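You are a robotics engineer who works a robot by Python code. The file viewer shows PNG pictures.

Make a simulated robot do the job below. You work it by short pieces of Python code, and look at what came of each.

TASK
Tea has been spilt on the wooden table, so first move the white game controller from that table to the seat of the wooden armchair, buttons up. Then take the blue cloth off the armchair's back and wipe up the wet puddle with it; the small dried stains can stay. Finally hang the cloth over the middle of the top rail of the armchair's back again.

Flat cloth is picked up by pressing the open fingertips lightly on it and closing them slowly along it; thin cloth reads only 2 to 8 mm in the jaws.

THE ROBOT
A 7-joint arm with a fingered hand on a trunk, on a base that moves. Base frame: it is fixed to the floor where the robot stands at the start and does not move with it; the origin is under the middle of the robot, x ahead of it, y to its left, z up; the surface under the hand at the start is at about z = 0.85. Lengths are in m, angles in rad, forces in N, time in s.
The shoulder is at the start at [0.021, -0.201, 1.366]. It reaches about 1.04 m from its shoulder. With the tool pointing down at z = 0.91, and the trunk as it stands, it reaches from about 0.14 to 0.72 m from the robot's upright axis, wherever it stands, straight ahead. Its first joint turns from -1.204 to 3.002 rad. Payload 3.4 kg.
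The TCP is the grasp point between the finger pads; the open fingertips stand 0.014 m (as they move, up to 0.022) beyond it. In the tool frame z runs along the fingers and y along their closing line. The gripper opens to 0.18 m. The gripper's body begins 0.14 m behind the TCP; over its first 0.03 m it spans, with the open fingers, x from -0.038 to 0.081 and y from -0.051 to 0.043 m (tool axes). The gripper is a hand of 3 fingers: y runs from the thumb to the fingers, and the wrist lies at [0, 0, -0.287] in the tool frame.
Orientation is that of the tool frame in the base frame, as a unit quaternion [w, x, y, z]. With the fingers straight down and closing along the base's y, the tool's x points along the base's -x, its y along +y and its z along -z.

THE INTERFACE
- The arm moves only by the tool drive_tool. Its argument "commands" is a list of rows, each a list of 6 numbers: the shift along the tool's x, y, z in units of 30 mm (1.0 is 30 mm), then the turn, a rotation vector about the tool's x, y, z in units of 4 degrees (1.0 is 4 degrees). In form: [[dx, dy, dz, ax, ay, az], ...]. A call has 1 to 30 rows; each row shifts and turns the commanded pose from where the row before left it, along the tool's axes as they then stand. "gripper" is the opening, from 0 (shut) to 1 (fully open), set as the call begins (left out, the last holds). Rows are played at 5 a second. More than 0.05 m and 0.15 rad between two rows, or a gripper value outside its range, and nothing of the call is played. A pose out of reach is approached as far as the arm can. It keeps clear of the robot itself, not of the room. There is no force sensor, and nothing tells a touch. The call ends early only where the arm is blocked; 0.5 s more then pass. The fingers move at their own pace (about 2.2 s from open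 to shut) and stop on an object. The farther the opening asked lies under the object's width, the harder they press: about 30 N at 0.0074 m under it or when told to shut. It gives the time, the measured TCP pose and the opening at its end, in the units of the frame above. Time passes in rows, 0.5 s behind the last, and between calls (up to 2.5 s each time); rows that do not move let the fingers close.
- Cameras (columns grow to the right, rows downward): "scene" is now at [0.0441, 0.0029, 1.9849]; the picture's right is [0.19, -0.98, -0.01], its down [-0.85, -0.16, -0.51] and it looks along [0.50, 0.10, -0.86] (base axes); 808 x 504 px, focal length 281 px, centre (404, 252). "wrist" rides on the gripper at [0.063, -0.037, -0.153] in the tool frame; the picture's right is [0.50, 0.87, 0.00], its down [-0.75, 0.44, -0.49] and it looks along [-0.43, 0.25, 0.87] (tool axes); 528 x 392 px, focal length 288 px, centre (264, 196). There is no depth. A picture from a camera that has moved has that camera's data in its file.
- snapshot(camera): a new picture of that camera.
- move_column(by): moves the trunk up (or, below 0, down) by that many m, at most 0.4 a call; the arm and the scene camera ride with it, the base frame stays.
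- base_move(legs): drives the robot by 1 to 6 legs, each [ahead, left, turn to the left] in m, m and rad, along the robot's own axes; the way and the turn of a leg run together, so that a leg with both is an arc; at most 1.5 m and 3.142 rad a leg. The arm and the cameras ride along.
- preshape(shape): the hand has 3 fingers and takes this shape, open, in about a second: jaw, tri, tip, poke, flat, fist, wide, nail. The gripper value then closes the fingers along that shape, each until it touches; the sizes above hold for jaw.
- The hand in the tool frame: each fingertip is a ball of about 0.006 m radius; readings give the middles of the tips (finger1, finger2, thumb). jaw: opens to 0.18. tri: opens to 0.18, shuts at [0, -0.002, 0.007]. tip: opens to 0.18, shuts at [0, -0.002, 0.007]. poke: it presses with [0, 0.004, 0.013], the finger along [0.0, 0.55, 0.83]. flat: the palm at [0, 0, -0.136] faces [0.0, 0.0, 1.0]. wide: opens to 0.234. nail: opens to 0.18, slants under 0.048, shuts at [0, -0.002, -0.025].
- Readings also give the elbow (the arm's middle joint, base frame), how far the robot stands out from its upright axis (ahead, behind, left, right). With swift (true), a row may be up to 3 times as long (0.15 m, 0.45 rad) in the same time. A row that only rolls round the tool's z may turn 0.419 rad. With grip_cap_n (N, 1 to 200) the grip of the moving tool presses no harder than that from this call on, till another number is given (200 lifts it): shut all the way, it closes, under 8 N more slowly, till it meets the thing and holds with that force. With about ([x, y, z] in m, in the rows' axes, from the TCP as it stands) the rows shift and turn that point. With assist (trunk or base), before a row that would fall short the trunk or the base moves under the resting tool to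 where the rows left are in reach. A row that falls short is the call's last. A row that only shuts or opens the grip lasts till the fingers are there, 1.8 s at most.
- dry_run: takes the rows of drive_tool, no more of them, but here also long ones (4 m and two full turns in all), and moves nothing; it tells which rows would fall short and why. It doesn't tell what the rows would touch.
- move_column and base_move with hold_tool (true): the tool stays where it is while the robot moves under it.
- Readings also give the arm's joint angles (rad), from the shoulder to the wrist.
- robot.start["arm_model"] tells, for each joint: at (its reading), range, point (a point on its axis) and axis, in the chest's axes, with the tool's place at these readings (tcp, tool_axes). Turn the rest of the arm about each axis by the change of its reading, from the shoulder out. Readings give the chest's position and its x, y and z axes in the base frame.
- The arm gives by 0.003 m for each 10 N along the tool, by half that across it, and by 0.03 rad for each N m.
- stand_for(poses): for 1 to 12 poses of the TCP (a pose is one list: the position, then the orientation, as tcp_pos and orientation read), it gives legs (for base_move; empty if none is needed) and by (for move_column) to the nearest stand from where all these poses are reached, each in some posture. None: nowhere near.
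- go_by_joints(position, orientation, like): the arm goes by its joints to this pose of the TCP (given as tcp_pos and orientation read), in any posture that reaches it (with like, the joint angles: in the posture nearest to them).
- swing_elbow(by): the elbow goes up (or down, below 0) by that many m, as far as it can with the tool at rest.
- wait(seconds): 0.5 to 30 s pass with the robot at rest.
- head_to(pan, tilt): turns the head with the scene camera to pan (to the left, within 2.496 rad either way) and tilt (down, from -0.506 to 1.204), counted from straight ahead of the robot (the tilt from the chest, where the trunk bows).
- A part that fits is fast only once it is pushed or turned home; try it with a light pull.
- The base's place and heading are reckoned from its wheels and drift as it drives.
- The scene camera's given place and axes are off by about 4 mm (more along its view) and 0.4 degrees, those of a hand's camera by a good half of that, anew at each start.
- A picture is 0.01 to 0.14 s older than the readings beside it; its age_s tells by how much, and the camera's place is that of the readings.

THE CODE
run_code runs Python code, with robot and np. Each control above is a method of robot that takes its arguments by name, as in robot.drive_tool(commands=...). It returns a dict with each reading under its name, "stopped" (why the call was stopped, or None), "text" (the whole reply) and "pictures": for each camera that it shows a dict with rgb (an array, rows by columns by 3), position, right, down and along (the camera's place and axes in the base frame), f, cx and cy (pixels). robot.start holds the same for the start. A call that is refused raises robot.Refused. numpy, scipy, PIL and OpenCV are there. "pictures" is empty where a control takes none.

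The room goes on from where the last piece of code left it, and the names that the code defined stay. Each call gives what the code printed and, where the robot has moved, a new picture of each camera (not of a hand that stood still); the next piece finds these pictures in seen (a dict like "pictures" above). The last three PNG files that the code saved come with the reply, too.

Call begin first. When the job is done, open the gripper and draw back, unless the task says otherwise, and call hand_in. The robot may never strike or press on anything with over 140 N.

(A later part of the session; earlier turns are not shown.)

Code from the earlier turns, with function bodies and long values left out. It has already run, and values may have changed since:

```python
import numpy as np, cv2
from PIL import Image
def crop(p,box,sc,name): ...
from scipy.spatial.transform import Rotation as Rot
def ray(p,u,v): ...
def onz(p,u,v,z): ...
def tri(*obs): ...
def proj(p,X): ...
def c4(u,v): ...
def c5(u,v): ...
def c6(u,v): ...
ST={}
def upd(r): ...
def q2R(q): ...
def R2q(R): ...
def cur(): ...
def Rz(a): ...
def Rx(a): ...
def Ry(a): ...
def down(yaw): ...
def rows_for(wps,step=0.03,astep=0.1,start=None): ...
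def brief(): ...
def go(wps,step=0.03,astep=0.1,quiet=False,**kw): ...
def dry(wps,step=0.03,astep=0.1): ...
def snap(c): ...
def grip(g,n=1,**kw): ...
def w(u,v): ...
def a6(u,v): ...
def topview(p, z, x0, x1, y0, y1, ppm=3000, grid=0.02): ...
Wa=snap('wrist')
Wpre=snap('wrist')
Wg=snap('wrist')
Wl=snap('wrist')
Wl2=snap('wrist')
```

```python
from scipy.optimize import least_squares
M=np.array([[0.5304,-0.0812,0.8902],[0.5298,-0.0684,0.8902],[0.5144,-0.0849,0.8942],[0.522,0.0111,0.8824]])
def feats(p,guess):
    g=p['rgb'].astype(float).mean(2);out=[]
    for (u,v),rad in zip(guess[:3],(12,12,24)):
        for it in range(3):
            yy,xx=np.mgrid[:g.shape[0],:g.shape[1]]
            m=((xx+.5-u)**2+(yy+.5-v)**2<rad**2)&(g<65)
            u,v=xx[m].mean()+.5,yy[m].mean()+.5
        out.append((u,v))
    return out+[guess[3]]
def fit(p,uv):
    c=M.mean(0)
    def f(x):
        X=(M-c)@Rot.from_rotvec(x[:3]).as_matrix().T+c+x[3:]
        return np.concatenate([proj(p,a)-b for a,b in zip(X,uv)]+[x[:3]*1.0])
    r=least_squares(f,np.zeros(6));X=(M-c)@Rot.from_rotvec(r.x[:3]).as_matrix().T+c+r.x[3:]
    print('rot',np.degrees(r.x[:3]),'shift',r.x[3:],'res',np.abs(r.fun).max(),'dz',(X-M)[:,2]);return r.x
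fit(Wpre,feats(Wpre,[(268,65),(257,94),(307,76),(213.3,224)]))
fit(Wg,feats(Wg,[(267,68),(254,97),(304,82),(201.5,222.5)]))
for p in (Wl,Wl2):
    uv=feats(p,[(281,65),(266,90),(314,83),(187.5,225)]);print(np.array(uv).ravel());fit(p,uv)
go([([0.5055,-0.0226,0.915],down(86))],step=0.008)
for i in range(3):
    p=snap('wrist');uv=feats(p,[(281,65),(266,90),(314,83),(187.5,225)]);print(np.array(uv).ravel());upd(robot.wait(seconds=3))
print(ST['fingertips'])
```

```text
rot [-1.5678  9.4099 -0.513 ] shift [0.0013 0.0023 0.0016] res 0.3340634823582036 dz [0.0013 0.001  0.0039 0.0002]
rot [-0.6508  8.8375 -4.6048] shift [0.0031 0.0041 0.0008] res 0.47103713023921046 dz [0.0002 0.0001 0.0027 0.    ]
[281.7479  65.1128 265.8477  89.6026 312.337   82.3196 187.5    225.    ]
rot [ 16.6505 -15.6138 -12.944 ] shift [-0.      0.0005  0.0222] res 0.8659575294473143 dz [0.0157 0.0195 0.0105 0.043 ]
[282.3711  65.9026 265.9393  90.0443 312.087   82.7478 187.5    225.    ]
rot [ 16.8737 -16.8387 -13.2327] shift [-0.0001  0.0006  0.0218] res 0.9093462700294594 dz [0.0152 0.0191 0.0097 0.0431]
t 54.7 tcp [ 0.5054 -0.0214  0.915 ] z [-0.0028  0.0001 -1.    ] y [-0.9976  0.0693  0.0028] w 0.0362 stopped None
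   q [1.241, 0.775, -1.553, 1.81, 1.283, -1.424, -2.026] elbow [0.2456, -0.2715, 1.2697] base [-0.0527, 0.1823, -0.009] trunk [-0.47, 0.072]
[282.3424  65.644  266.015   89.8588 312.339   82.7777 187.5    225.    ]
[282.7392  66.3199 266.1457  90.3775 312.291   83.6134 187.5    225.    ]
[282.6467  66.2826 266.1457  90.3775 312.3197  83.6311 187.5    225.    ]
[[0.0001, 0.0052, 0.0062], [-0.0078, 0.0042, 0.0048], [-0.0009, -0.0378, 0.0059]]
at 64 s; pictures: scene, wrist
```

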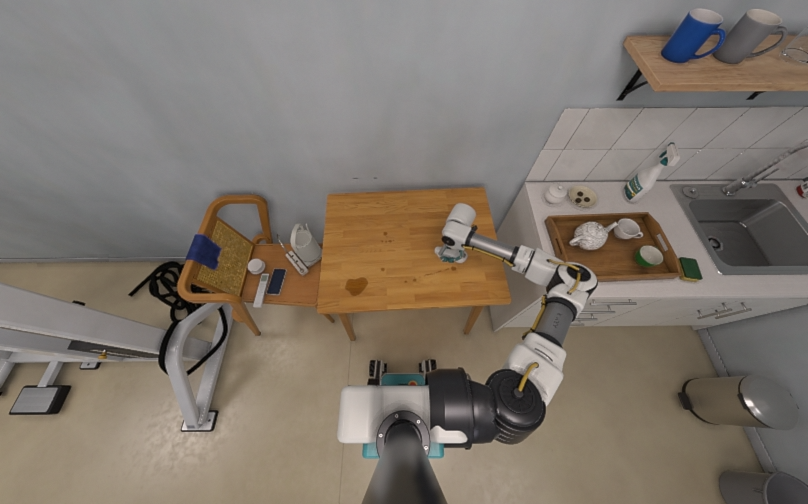

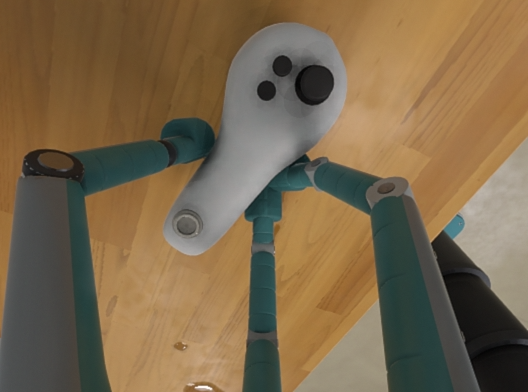

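```python
def chk():
    p=snap('wrist');uv=feats(p,[(282.6,66),(266,90),(312,83),(187.5,225)]);print('feat',np.array(uv).ravel()[:6],ST['fingertips']);return p
go([([0.5055,-0.0226,0.925],down(86)),([0.50,0.0,0.925],down(0)),([0.50,0.02,0.925],down(-80))],astep=0.1)
chk()
go([([0.50,0.12,0.93],down(-80)),([0.50,0.02,0.93],down(-80))],step=0.03)
p=chk()
crop(p,(0,0,528,392),2,'a.png')
crop(snap('scene'),(400,200,520,300),8,'b.png')
```

```text
t 70.9 tcp [0.501  0.0194 0.9237] z [ 0.0015 -0.0013 -1.    ] y [0.9844 0.176  0.0013] w 0.0366 stopped None
   q [1.07, 0.682, -1.312, 1.827, 1.173, -1.6, 0.901] elbow [0.2428, -0.2431, 1.2151] base [-0.0527, 0.1823, -0.009] trunk [-0.47, 0.072]
feat [282.2359  65.1127 266.8089  89.4961 314.3691  83.3458] [[0.0001, 0.0052, 0.0062], [-0.0078, 0.0042, 0.0048], [-0.0009, -0.0378, 0.0059]]
t 73.1 tcp [0.5004 0.0209 0.9316] z [ 0.0026  0.0031 -1.    ] y [0.9861 0.1662 0.0031] w 0.0366 stopped None
   q [1.061, 0.682, -1.292, 1.84, 1.173, -1.616, 0.913] elbow [0.2454, -0.2421, 1.2171] base [-0.0527, 0.1824, -0.009] trunk [-0.47, 0.072]
feat [282.4247  64.8973 267.0115  89.1038 314.3906  83.0412] [[0.0001, 0.0052, 0.0062], [-0.0078, 0.0042, 0.0048], [-0.0009, -0.0378, 0.0059]]
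at 73 s; pictures: scene, wrist, a.png, b.png
```

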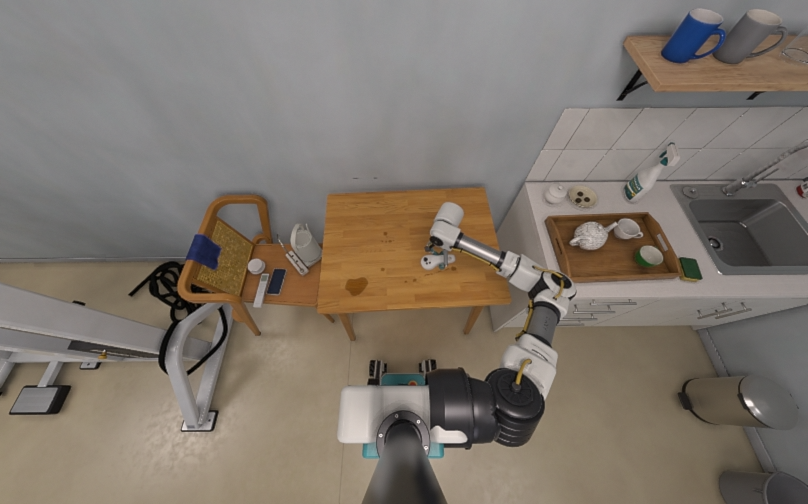

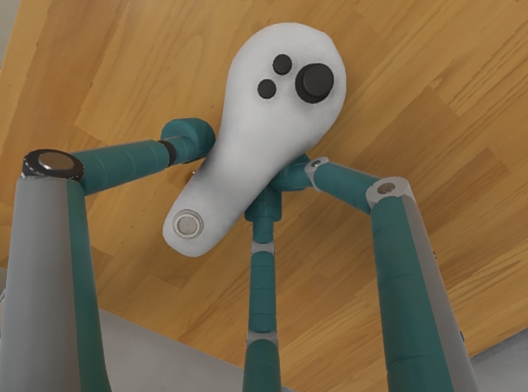

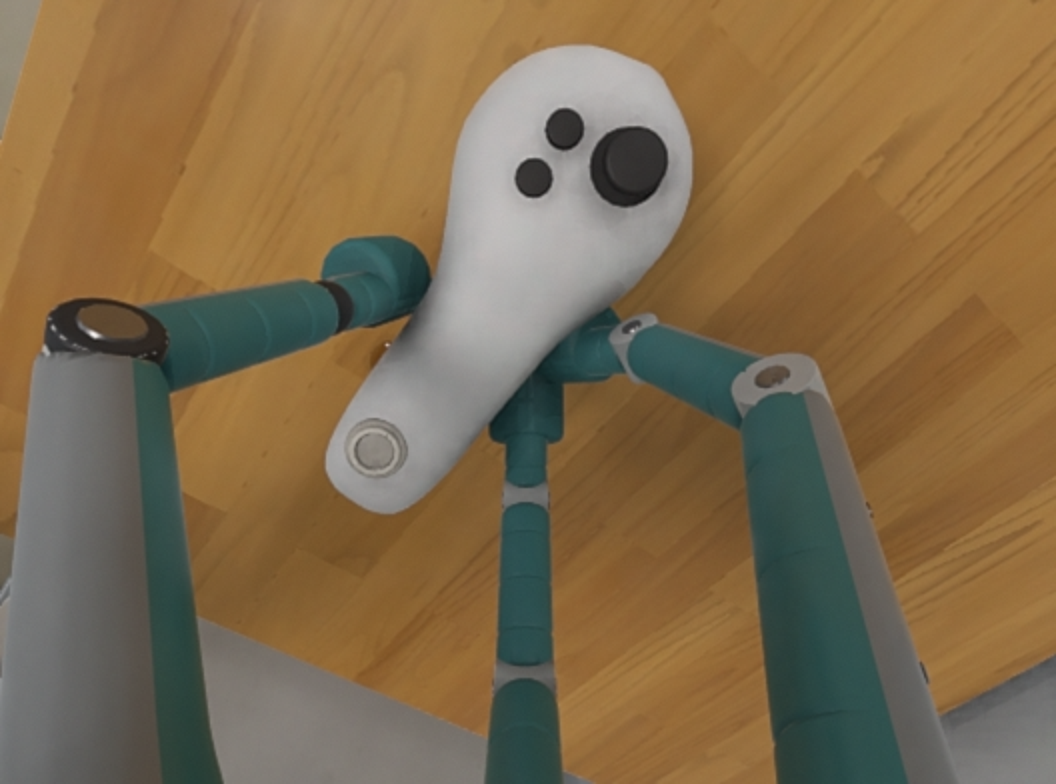

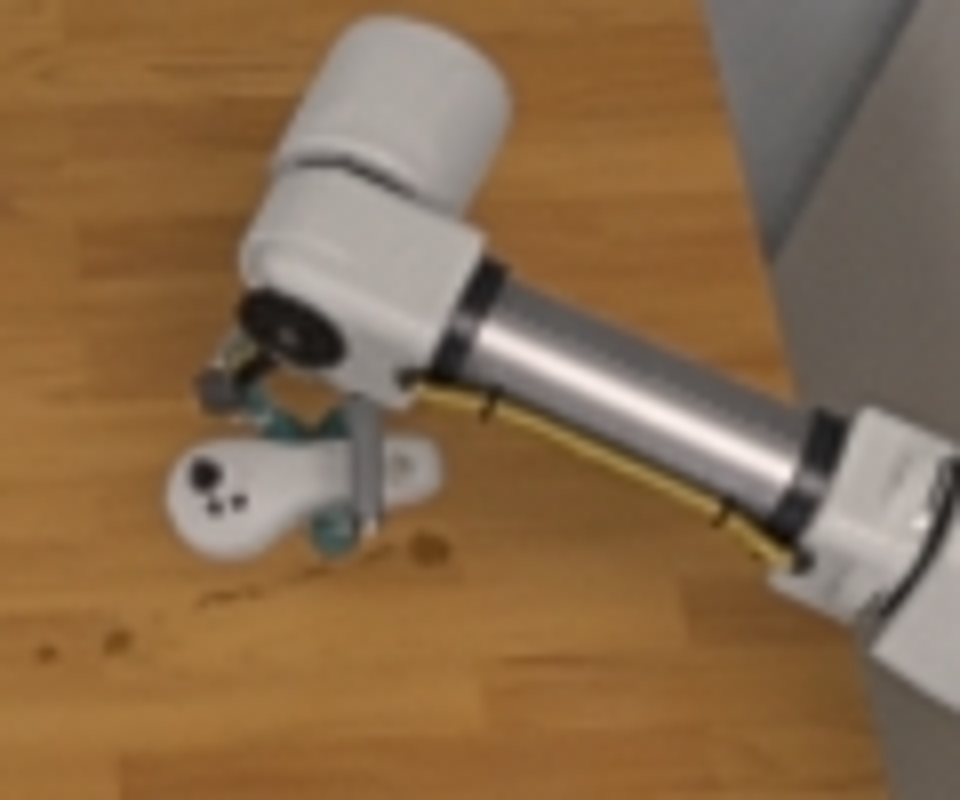

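```python
go([([0.50,0.02,0.98],down(-80))],step=0.02)
r=upd(robot.base_move(legs=[[0,0.40,0]])); brief(); chk()
r=upd(robot.base_move(legs=[[0,0.37,0]])); brief(); W9=chk()
upd(robot.head_to(pan=0.0,tilt=1.2))
S9=snap('scene')
crop(W9,(0,0,528,392),2.5,'a.png')
crop(S9,(280,150,560,420),4,'b.png')
```

```text
t 74.4 tcp [0.4987 0.0181 0.98  ] z [ 0.0048 -0.0067 -1.    ] y [0.9849 0.1733 0.0036] w 0.0364 stopped None
   q [1.131, 0.696, -1.264, 1.888, 1.244, -1.691, 0.932] elbow [0.2495, -0.2513, 1.2376] base [-0.0527, 0.1822, -0.009] trunk [-0.47, 0.072]
t 77.0 tcp [0.5045 0.4056 0.9782] z [ 0.0033 -0.0054 -1.    ] y [0.9854 0.1705 0.0023] w 0.0364 stopped None
   q [1.129, 0.7, -1.264, 1.887, 1.246, -1.689, 0.929] elbow [0.2534, 0.1438, 1.2383] base [-0.047, 0.5721, -0.018] trunk [-0.471, 0.072]
feat [282.4966  63.7457 267.4105  87.9008 314.5427  81.36  ] [[0.0015, 0.0059, 0.0061], [-0.0063, 0.005, 0.0048], [-0.0003, -0.0376, 0.0069]]
t 79.9 tcp [0.5102 0.7808 0.9811] z [ 0.0056 -0.0151 -0.9999] y [0.9854 0.1705 0.0029] w 0.0364 stopped None
   q [1.131, 0.695, -1.265, 1.887, 1.244, -1.691, 0.932] elbow [0.2587, 0.5089, 1.2392] base [-0.0461, 0.9401, -0.022] trunk [-0.471, 0.072]
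feat [282.5352  63.5141 267.4844  87.7109 314.5101  81.1523] [[0.0015, 0.0059, 0.0061], [-0.0063, 0.005, 0.0048], [-0.0003, -0.0376, 0.0069]]
at 81 s; pictures: scene, wrist, a.png, b.png
```

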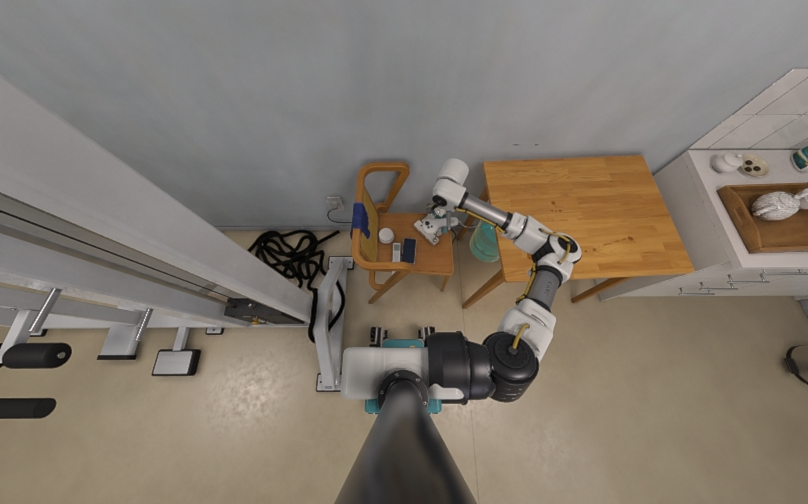

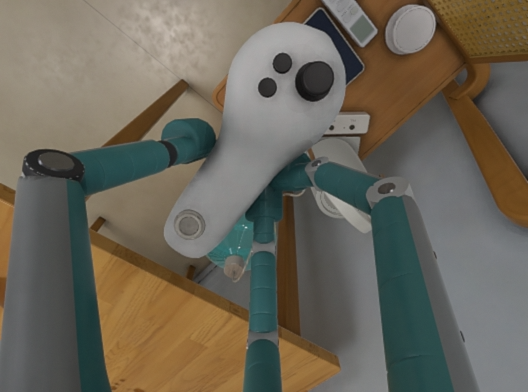

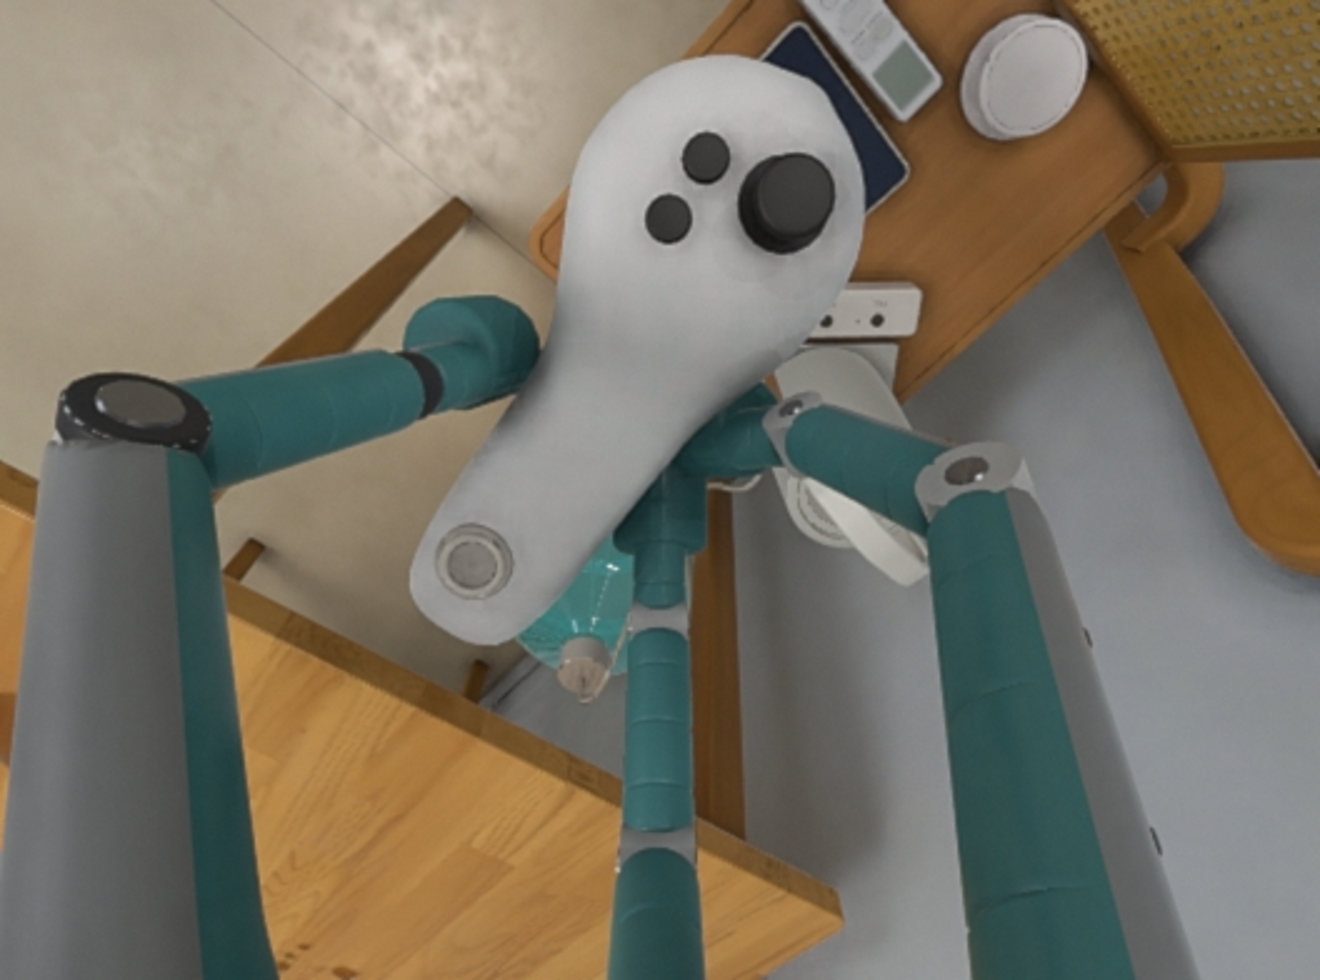

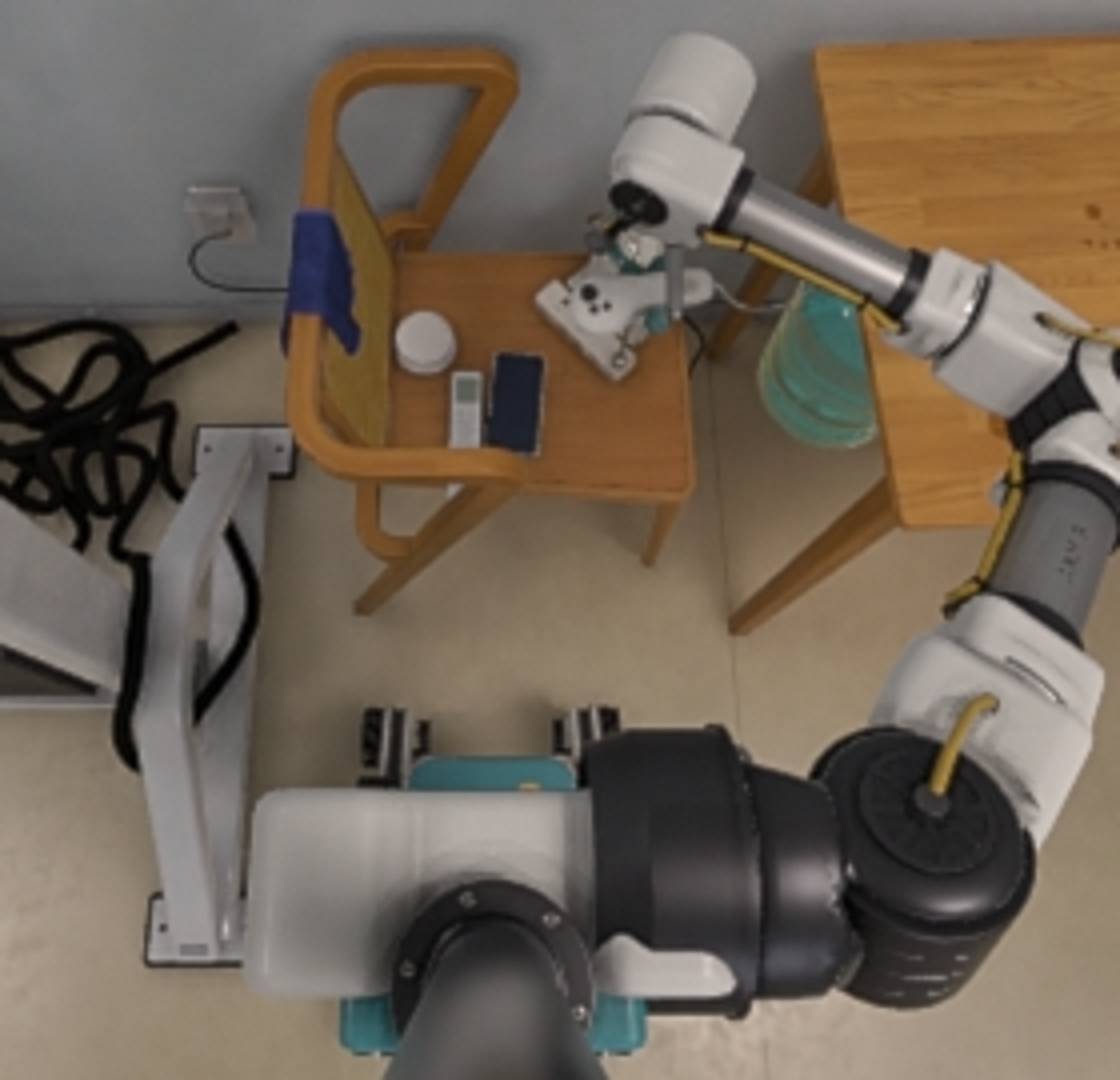

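```python
def c9(u,v): return 280+u/4,150+v/4
print('btn2',*tri((S9,*c9(566,303)),(W9,*w(877,320))))
print('phoneC',*tri((S9,*c9(494,351)),(W9,*w(911,172))))
print('farback',*tri((S9,*c9(396,254)),(W9,*w(1163,160))))
print('table nl',onz(S9,*c9(902,529),0.85),'fl',onz(S9,*c9(815,46),0.85),onz(W9,*w(835,890),0.85))
print('gymfoot',onz(S9,*c9(245,965),0),onz(S9,*c9(292,478),0))
go([([0.51,0.90,0.98],down(-80))],step=0.025)
W10=chk()
Image.fromarray(np.hstack([topview(p,0.422,0.35,0.9,0.6,1.0,1400,0.05) for p in (S9,W9,W10)])).save('a.png')
crop(W10,(0,0,528,392),2.5,'b.png')
print(robot.stand_for(poses=[[0.56,0.75,0.44]+R2q(down(-80)),[0.52,0.765,0.7]+R2q(down(-80))])['text'])
```

```text
btn2 [0.8059 0.8072 0.3237] [0.0023 0.0023]
phoneC [0.6985 0.9271 0.378 ] [0.0015 0.0015]
farback [0.8647 1.0811 0.3935] [0.0006 0.0006]
table nl [0.2826 0.5142 0.85  ] fl [0.8894 0.5313 0.85  ] [0.8543 0.5474 0.85  ]
gymfoot [-0.1849  1.3378  0.    ] [0.6195 1.3021 0.    ]
t 82.8 tcp [0.5085 0.9007 0.9792] z [ 0.0002 -0.0028 -1.    ] y [ 0.9844  0.176  -0.0002] w 0.0364 stopped None
   q [1.148, 0.431, -1.297, 1.792, 1.204, -1.735, 1.08] elbow [0.3041, 0.6014, 1.2237] base [-0.0461, 0.9401, -0.022] trunk [-0.471, 0.072]
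feat [282.5207  63.2448 267.6553  87.3523 314.5235  80.6767] [[0.0015, 0.0059, 0.0061], [-0.0063, 0.005, 0.0048], [-0.0003, -0.0376, 0.0069]]
legs: []
by: -0.4
at 83 s; pictures: scene, wrist, a.png, b.png
```

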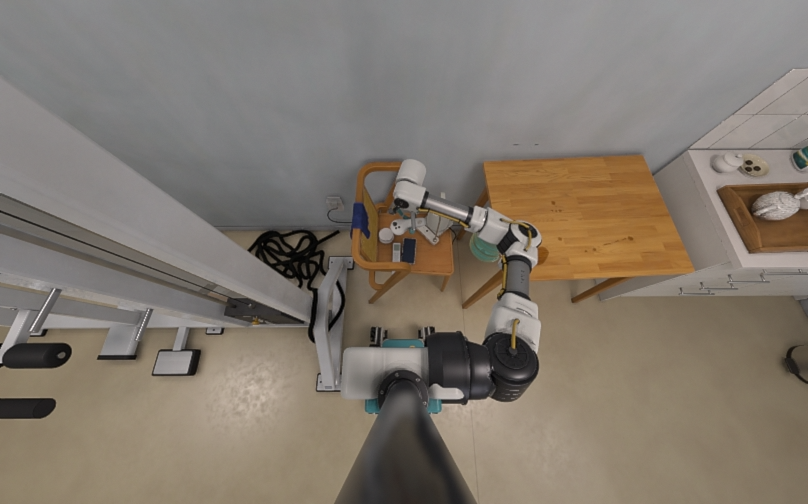

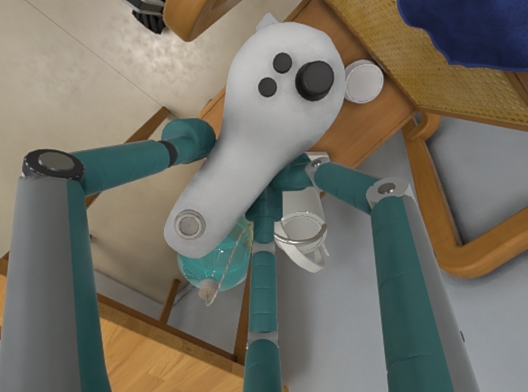

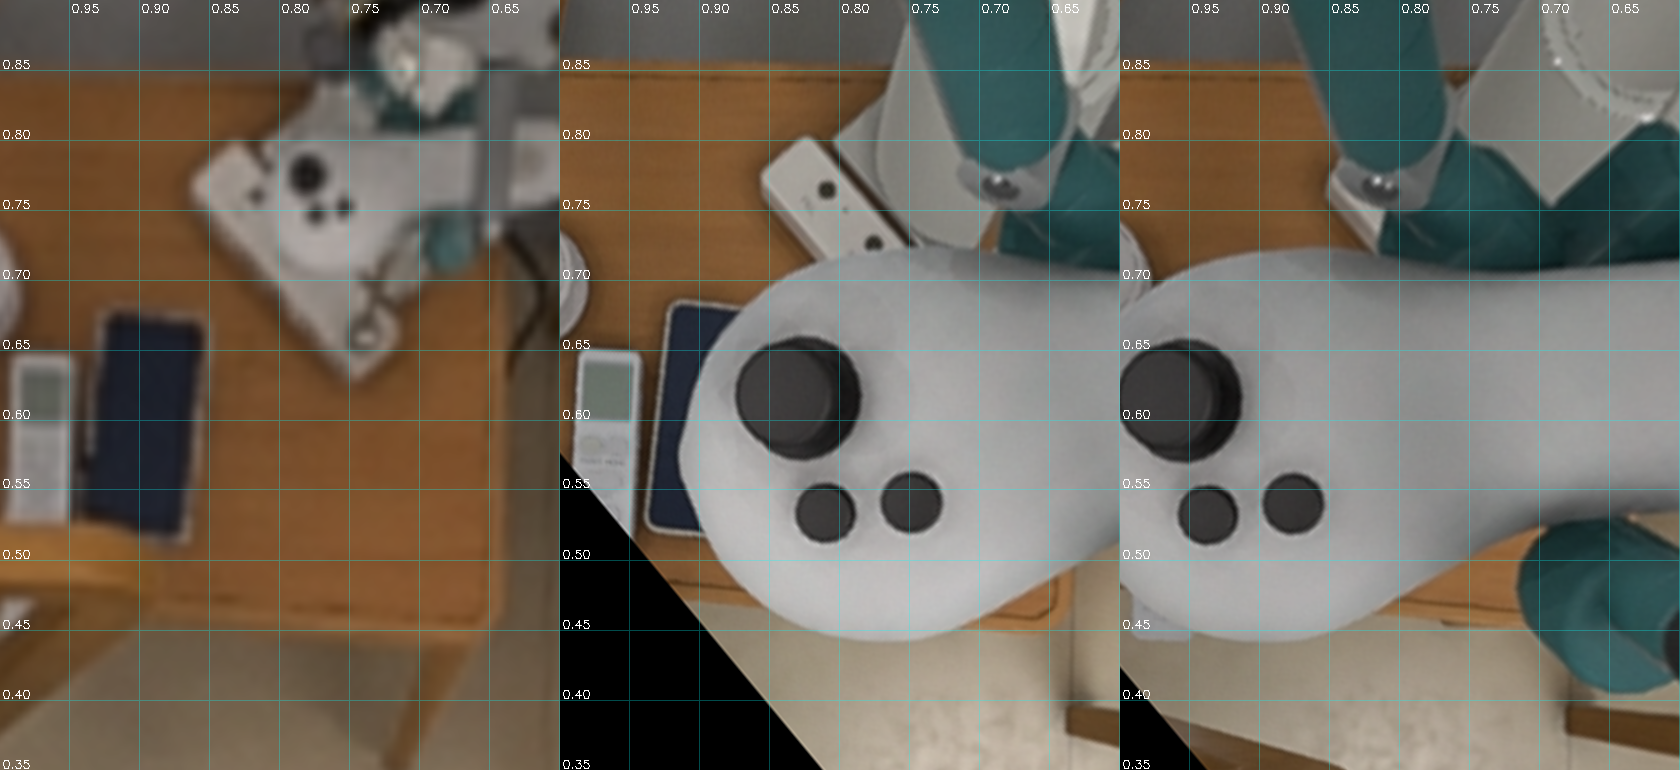

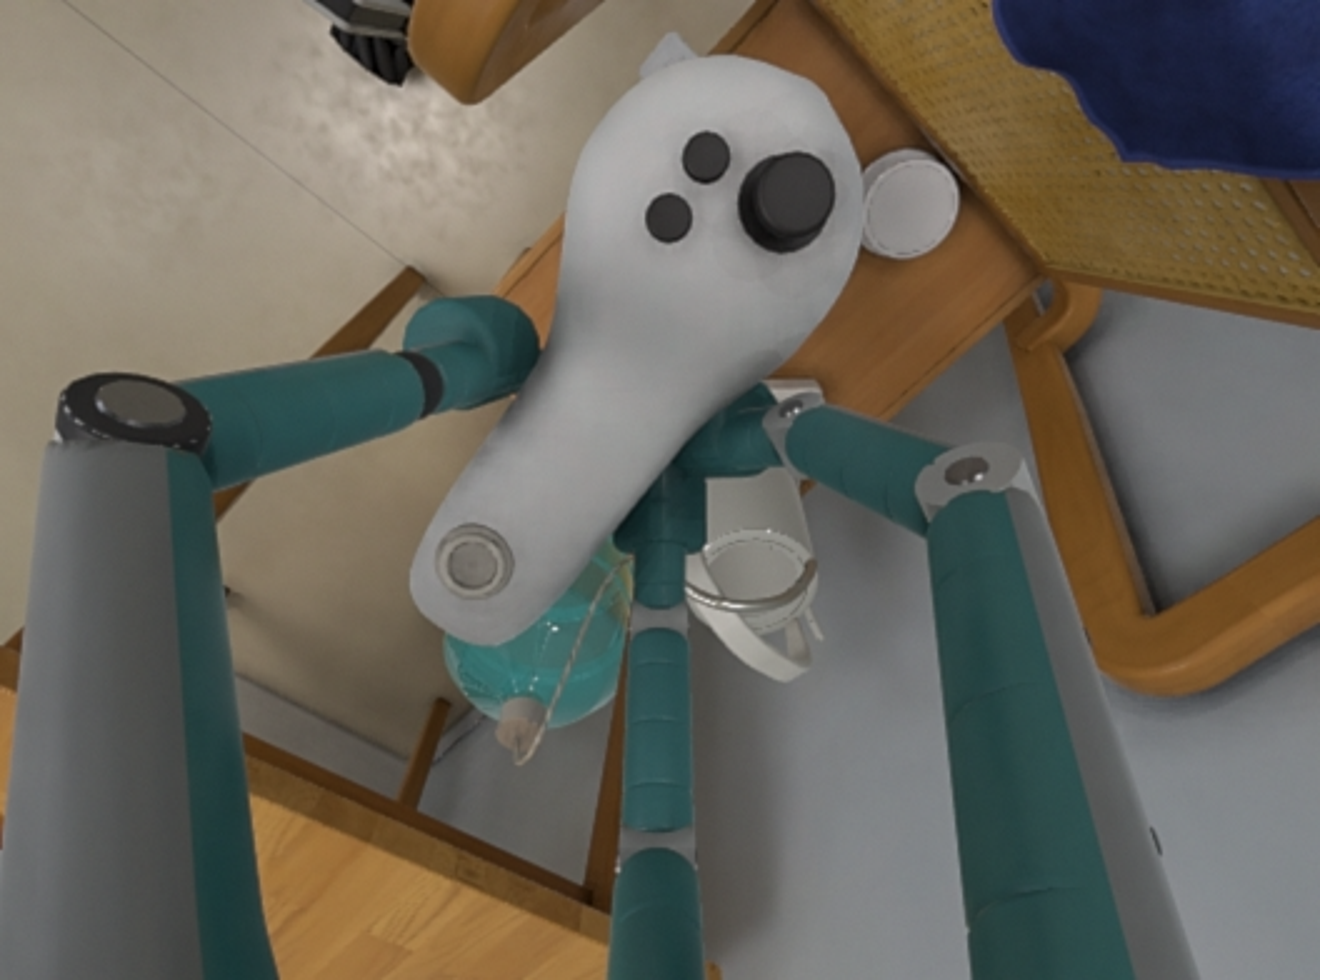

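```python
def clear():
    p,R=cur();wr=p-0.287*R[:,2];el=np.array(ST['elbow']);ch=np.array(ST['chest position']);ax=np.array(ST['chest axes'])
    sh=ch+ax.T@np.array([0.0165,-0.1943,0.0015])
    lo=np.array([0.28,-0.3,0.80]);hi=np.array([0.92,0.545,0.85]);out=[]
    for a,b in((sh,el),(el,wr),(wr,p)):
        X=a+np.linspace(0,1,30)[:,None]*(b-a);out.append(np.linalg.norm(X-np.clip(X,lo,hi),axis=1).min())
    print('table clearance (axis) upper,fore,hand',np.array(out),'shoulder',sh)
go([([0.53,0.77,0.95],down(-80))],step=0.025)
dry([([0.53,0.77,0.70],down(-80))])
go([([0.53,0.77,0.80],down(-80))],step=0.025);clear()
dry([([0.53,0.77,0.66],down(-80))],step=0.01)
```

```text
t 84.5 tcp [0.5304 0.7694 0.9519] z [ 0.0013  0.0015 -1.    ] y [0.9841 0.1776 0.0015] w 0.0363 stopped None
   q [1.115, 0.667, -1.288, 1.782, 1.215, -1.634, 0.857] elbow [0.2623, 0.5183, 1.2301] base [-0.0461, 0.94, -0.022] trunk [-0.471, 0.072]
every row is in reach
fingertips at the last pose, as now bent (base frame): [[0.536, 0.772, 0.693], [0.536, 0.765, 0.694], [0.494, 0.764, 0.693]]
t 86.5 tcp [0.5301 0.7694 0.7989] z [ 0.0002 -0.0028 -1.    ] y [ 0.9854  0.1705 -0.0002] w 0.0362 stopped None
   q [0.941, 0.576, -1.384, 1.539, 1.044, -1.391, 0.775] elbow [0.2478, 0.5493, 1.1714] base [-0.0461, 0.9401, -0.022] trunk [-0.471, 0.072]
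table clearance (axis) upper,fore,hand [0.323  0.3013 0.2244] shoulder [-0.027   0.7395  1.3661]
every row is in reach
fingertips at the last pose, as now bent (base frame): [[0.537, 0.772, 0.654], [0.536, 0.766, 0.655], [0.493, 0.765, 0.654]]
at 86 s; pictures: scene, wrist
```

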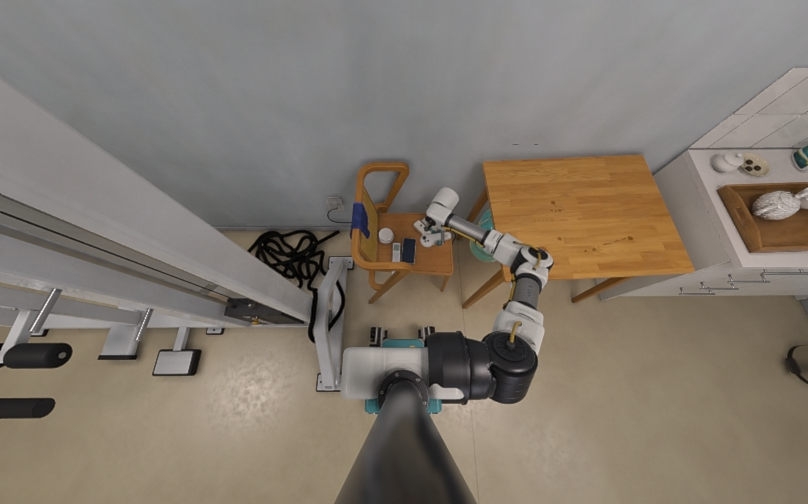

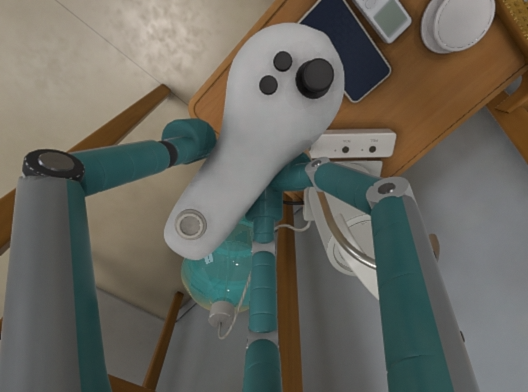

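```python
W11=chk()
go([([0.535,0.75,0.72],down(-80))],step=0.02);clear()
upd(robot.swing_elbow(by=0.08));brief();clear()
upd(robot.move_column(by=-0.12));brief();clear();print(ST['chest position'],ST['chest axes'])
W12=chk()
crop(W12,(0,0,528,392),2.5,'a.png')
```

```text
feat [282.8958  61.758  268.5579  85.2683 314.7428  78.4966] [[0.0003, 0.0069, 0.006], [-0.0063, 0.005, 0.0048], [-0.0003, -0.0376, 0.0069]]
t 88.7 tcp [0.5356 0.7514 0.7202] z [ 0.0002 -0.0028 -1.    ] y [ 0.9854  0.1705 -0.0002] w 0.0358 stopped None
   q [0.881, 0.513, -1.433, 1.321, 1.019, -1.232, 0.674] elbow [0.2445, 0.5735, 1.1447] base [-0.0461, 0.9401, -0.022] trunk [-0.471, 0.072]
table clearance (axis) upper,fore,hand [0.2982 0.251  0.2066] shoulder [-0.026   0.7396  1.365 ]
t 90.1 tcp [0.536  0.7512 0.7201] z [-0.0005  0.0056 -1.    ] y [0.9844 0.176  0.0005] w 0.0357 stopped None
   q [1.211, 0.497, -2.0, 1.349, 1.333, -0.927, 0.808] elbow [0.2952, 0.5739, 1.2286] base [-0.0461, 0.9401, -0.022] trunk [-0.471, 0.072]
table clearance (axis) upper,fore,hand [0.3797 0.2579 0.2055] shoulder [-0.0257  0.7397  1.3655]
t 92.4 tcp [0.5357 0.7516 0.6007] z [-0.0002  0.0028 -1.    ] y [0.9844 0.176  0.0002] w 0.0356 stopped None
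   q [0.829, 0.517, -1.306, 1.36, 0.939, -1.292, 0.644] elbow [0.2342, 0.5682, 1.0064] base [-0.0461, 0.9401, -0.022] trunk [-0.351, 0.192]
table clearance (axis) upper,fore,hand [0.1646 0.1438 0.2059] shoulder [-0.0163  0.74    1.2447]
[-0.0292, 0.9346, 1.2446] [[0.9991, -0.0186, -0.0388], [0.0188, 0.9998, 0.0038], [0.0388, -0.0045, 0.9992]]
feat [283.5709  58.6381 270.6377  80.1478 314.7972  73.2516] [[0.0003, 0.0069, 0.006], [-0.007, 0.0042, 0.0066], [0.0004, -0.036, 0.0061]]
at 92 s; pictures: scene, wrist, a.png
```

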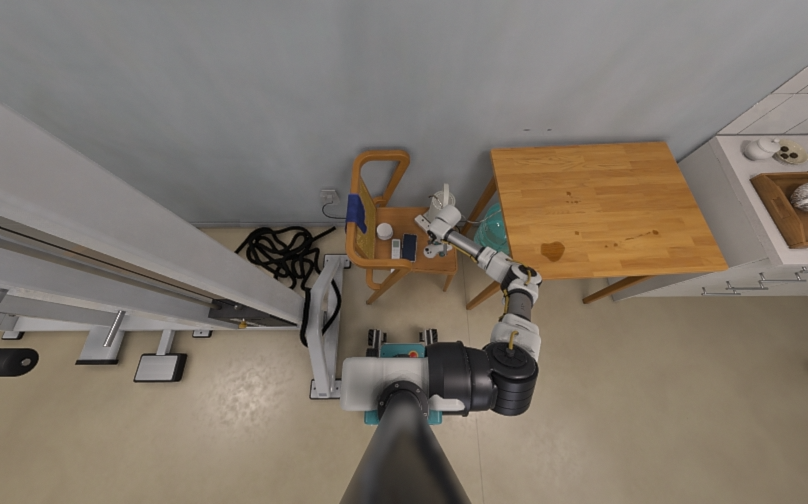

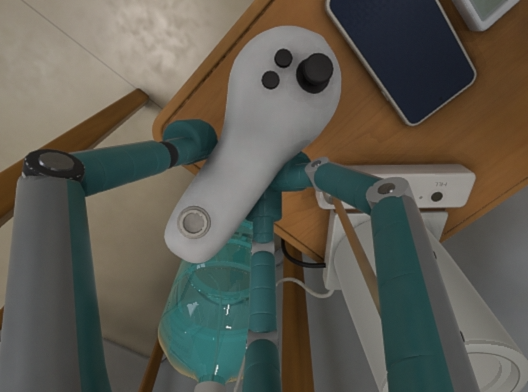

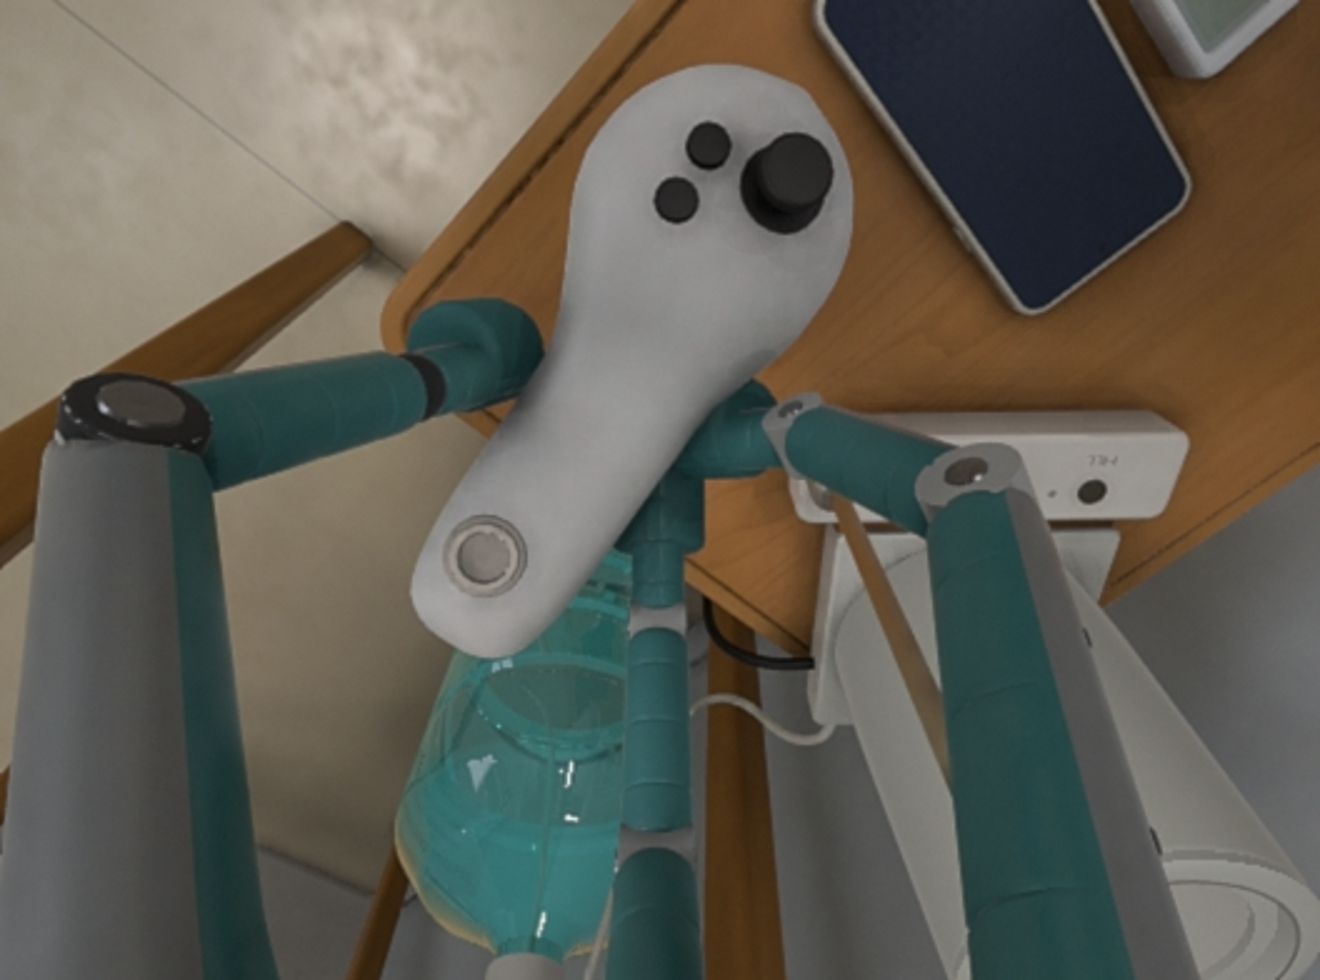

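```python
crop(W11,(0,0,528,392),2.5,'a.png')
def pose(p,logo,guess,show=True):
    uv=feats(p,guess+[logo]);c=M.mean(0);t,R=cur()
    def X_(x): return (M-c)@(Rot.from_rotvec(x[:3]).as_matrix()@Rz(180)).T+t+x[3:]
    def f(x): return np.concatenate([proj(p,a)-b for a,b in zip(X_(x),uv)]+[x[:3]*1.0])
    r=least_squares(f,np.array([-0.3,0,0,-0.02,0.03,0.01]));
    print('rot',np.degrees(r.x[:3]),'res',np.abs(r.fun).max(),'\n',X_(r.x)-t)
pose(W12,(485/2.5,555/2.5),[(283,58),(270,80),(314,73)])
print('FILL btn',*tri((W12,*w(1092,491)),(W9,*w(877,320))))
print('phoneC',*tri((W12,*w(1197,188)),(W9,*w(911,172))))
print('phoneC',*tri((W12,*w(1197,188)),(W11,392,71)))
print('phoneB',*tri((W12,*w(1030,321)),(W11,355,103)))
dry([([0.55,0.745,0.50],down(-80))],step=0.01)
```

```text
rot [-28.3641   4.994    1.5379] res 0.5493202208132857 
 [[-0.0321  0.0527 -0.0041]
 [-0.0309  0.0414  0.0019]
 [-0.016   0.0579 -0.0038]
 [-0.02   -0.0322  0.032 ]]
FILL btn [0.7429 0.8108 0.4701] [0.0005 0.0005]
phoneC [0.6772 0.9182 0.4435] [0.0003 0.0003]
phoneC [0.6766 0.917  0.4454] [0.0004 0.0004]
phoneB [0.6691 0.8431 0.4468] [0.0013 0.0013]
every row is in reach
fingertips at the last pose, as now bent (base frame): [[0.556, 0.746, 0.493], [0.555, 0.738, 0.494], [0.514, 0.738, 0.493]]
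at 92 s; pictures: scene, wrist, a.png
```

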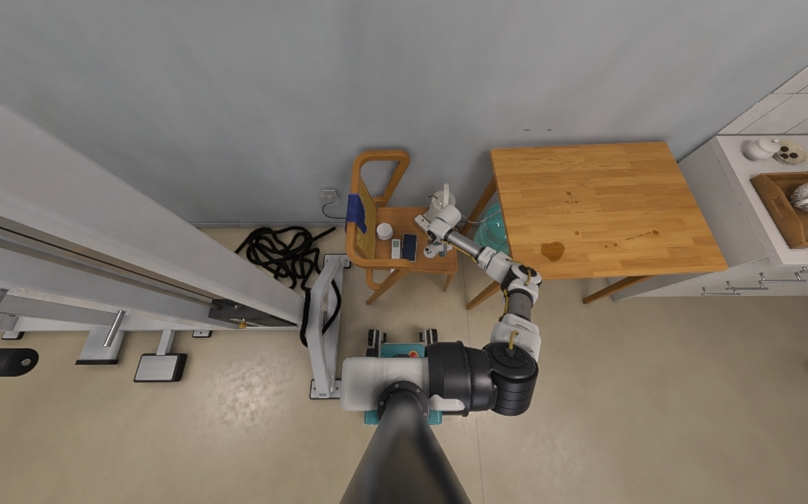

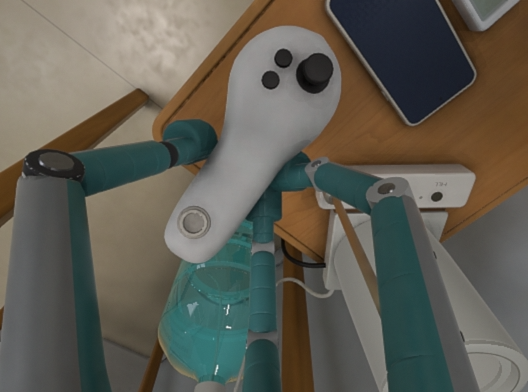

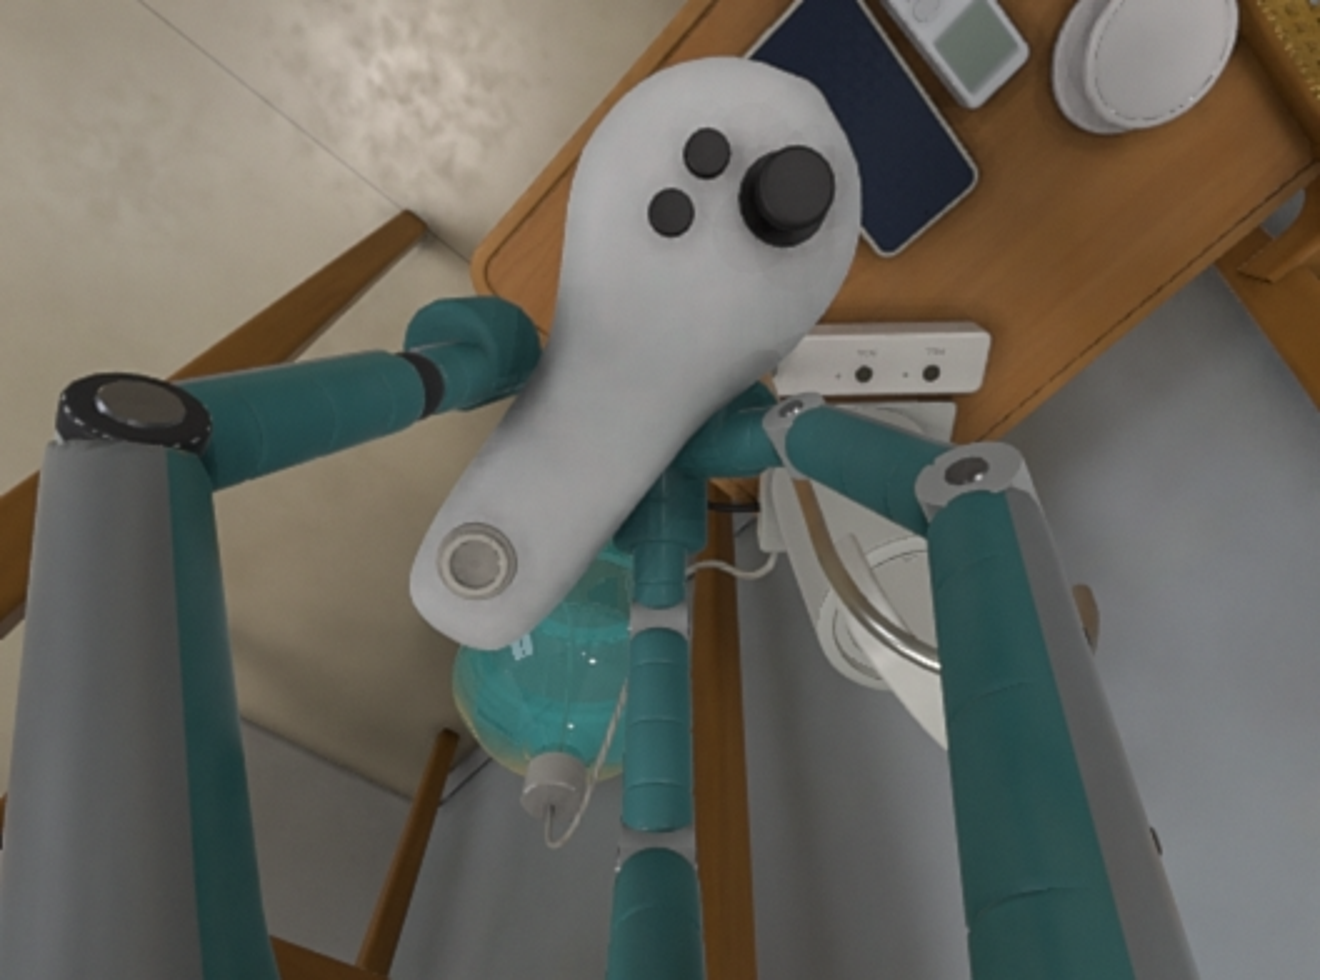

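```python
go([([0.553,0.742,0.56],down(-81))],step=0.015);clear()
upd(robot.move_column(by=-0.06));brief();clear()
W13=snap('wrist')
crop(W13,(0,0,528,392),2.5,'a.png')
dry([([0.553,0.742,0.44],down(-81))],step=0.01)
print(feats(W13,[(283,58),(270,80),(314,73),0]))
```

```text
t 93.8 tcp [0.5526 0.7399 0.5573] z [-0.0013 -0.0015 -1.    ] y [ 0.9879  0.1551 -0.0015] w 0.0356 stopped None
   q [0.824, 0.426, -1.314, 1.134, 0.946, -1.203, 0.562] elbow [0.2463, 0.5987, 0.9946] base [-0.0461, 0.9401, -0.022] trunk [-0.351, 0.192]
table clearance (axis) upper,fore,hand [0.1579 0.1383 0.1953] shoulder [-0.0163  0.7403  1.2447]
t 95.1 tcp [0.5514 0.7411 0.5004] z [ 0.0011  0.0043 -1.    ] y [0.9879 0.1551 0.0017] w 0.0353 stopped None
   q [0.651, 0.332, -0.874, 1.169, 0.641, -1.382, 0.408] elbow [0.2146, 0.6308, 0.8821] base [-0.0459, 0.9401, -0.022] trunk [-0.291, 0.252]
table clearance (axis) upper,fore,hand [0.1126 0.1042 0.1953] shoulder [-0.0033  0.7403  1.1831]
every row is in reach
fingertips at the last pose, as now bent (base frame): [[0.559, 0.743, 0.433], [0.558, 0.735, 0.434], [0.518, 0.736, 0.433]]
[(np.float64(283.97011952191235), np.float64(58.01792828685259)), (np.float64(272.017094017094), np.float64(78.7008547008547)), (np.float64(315.04124189063947), np.float64(72.05329008341056)), 0]
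at 95 s; pictures: scene, wrist, a.png
```

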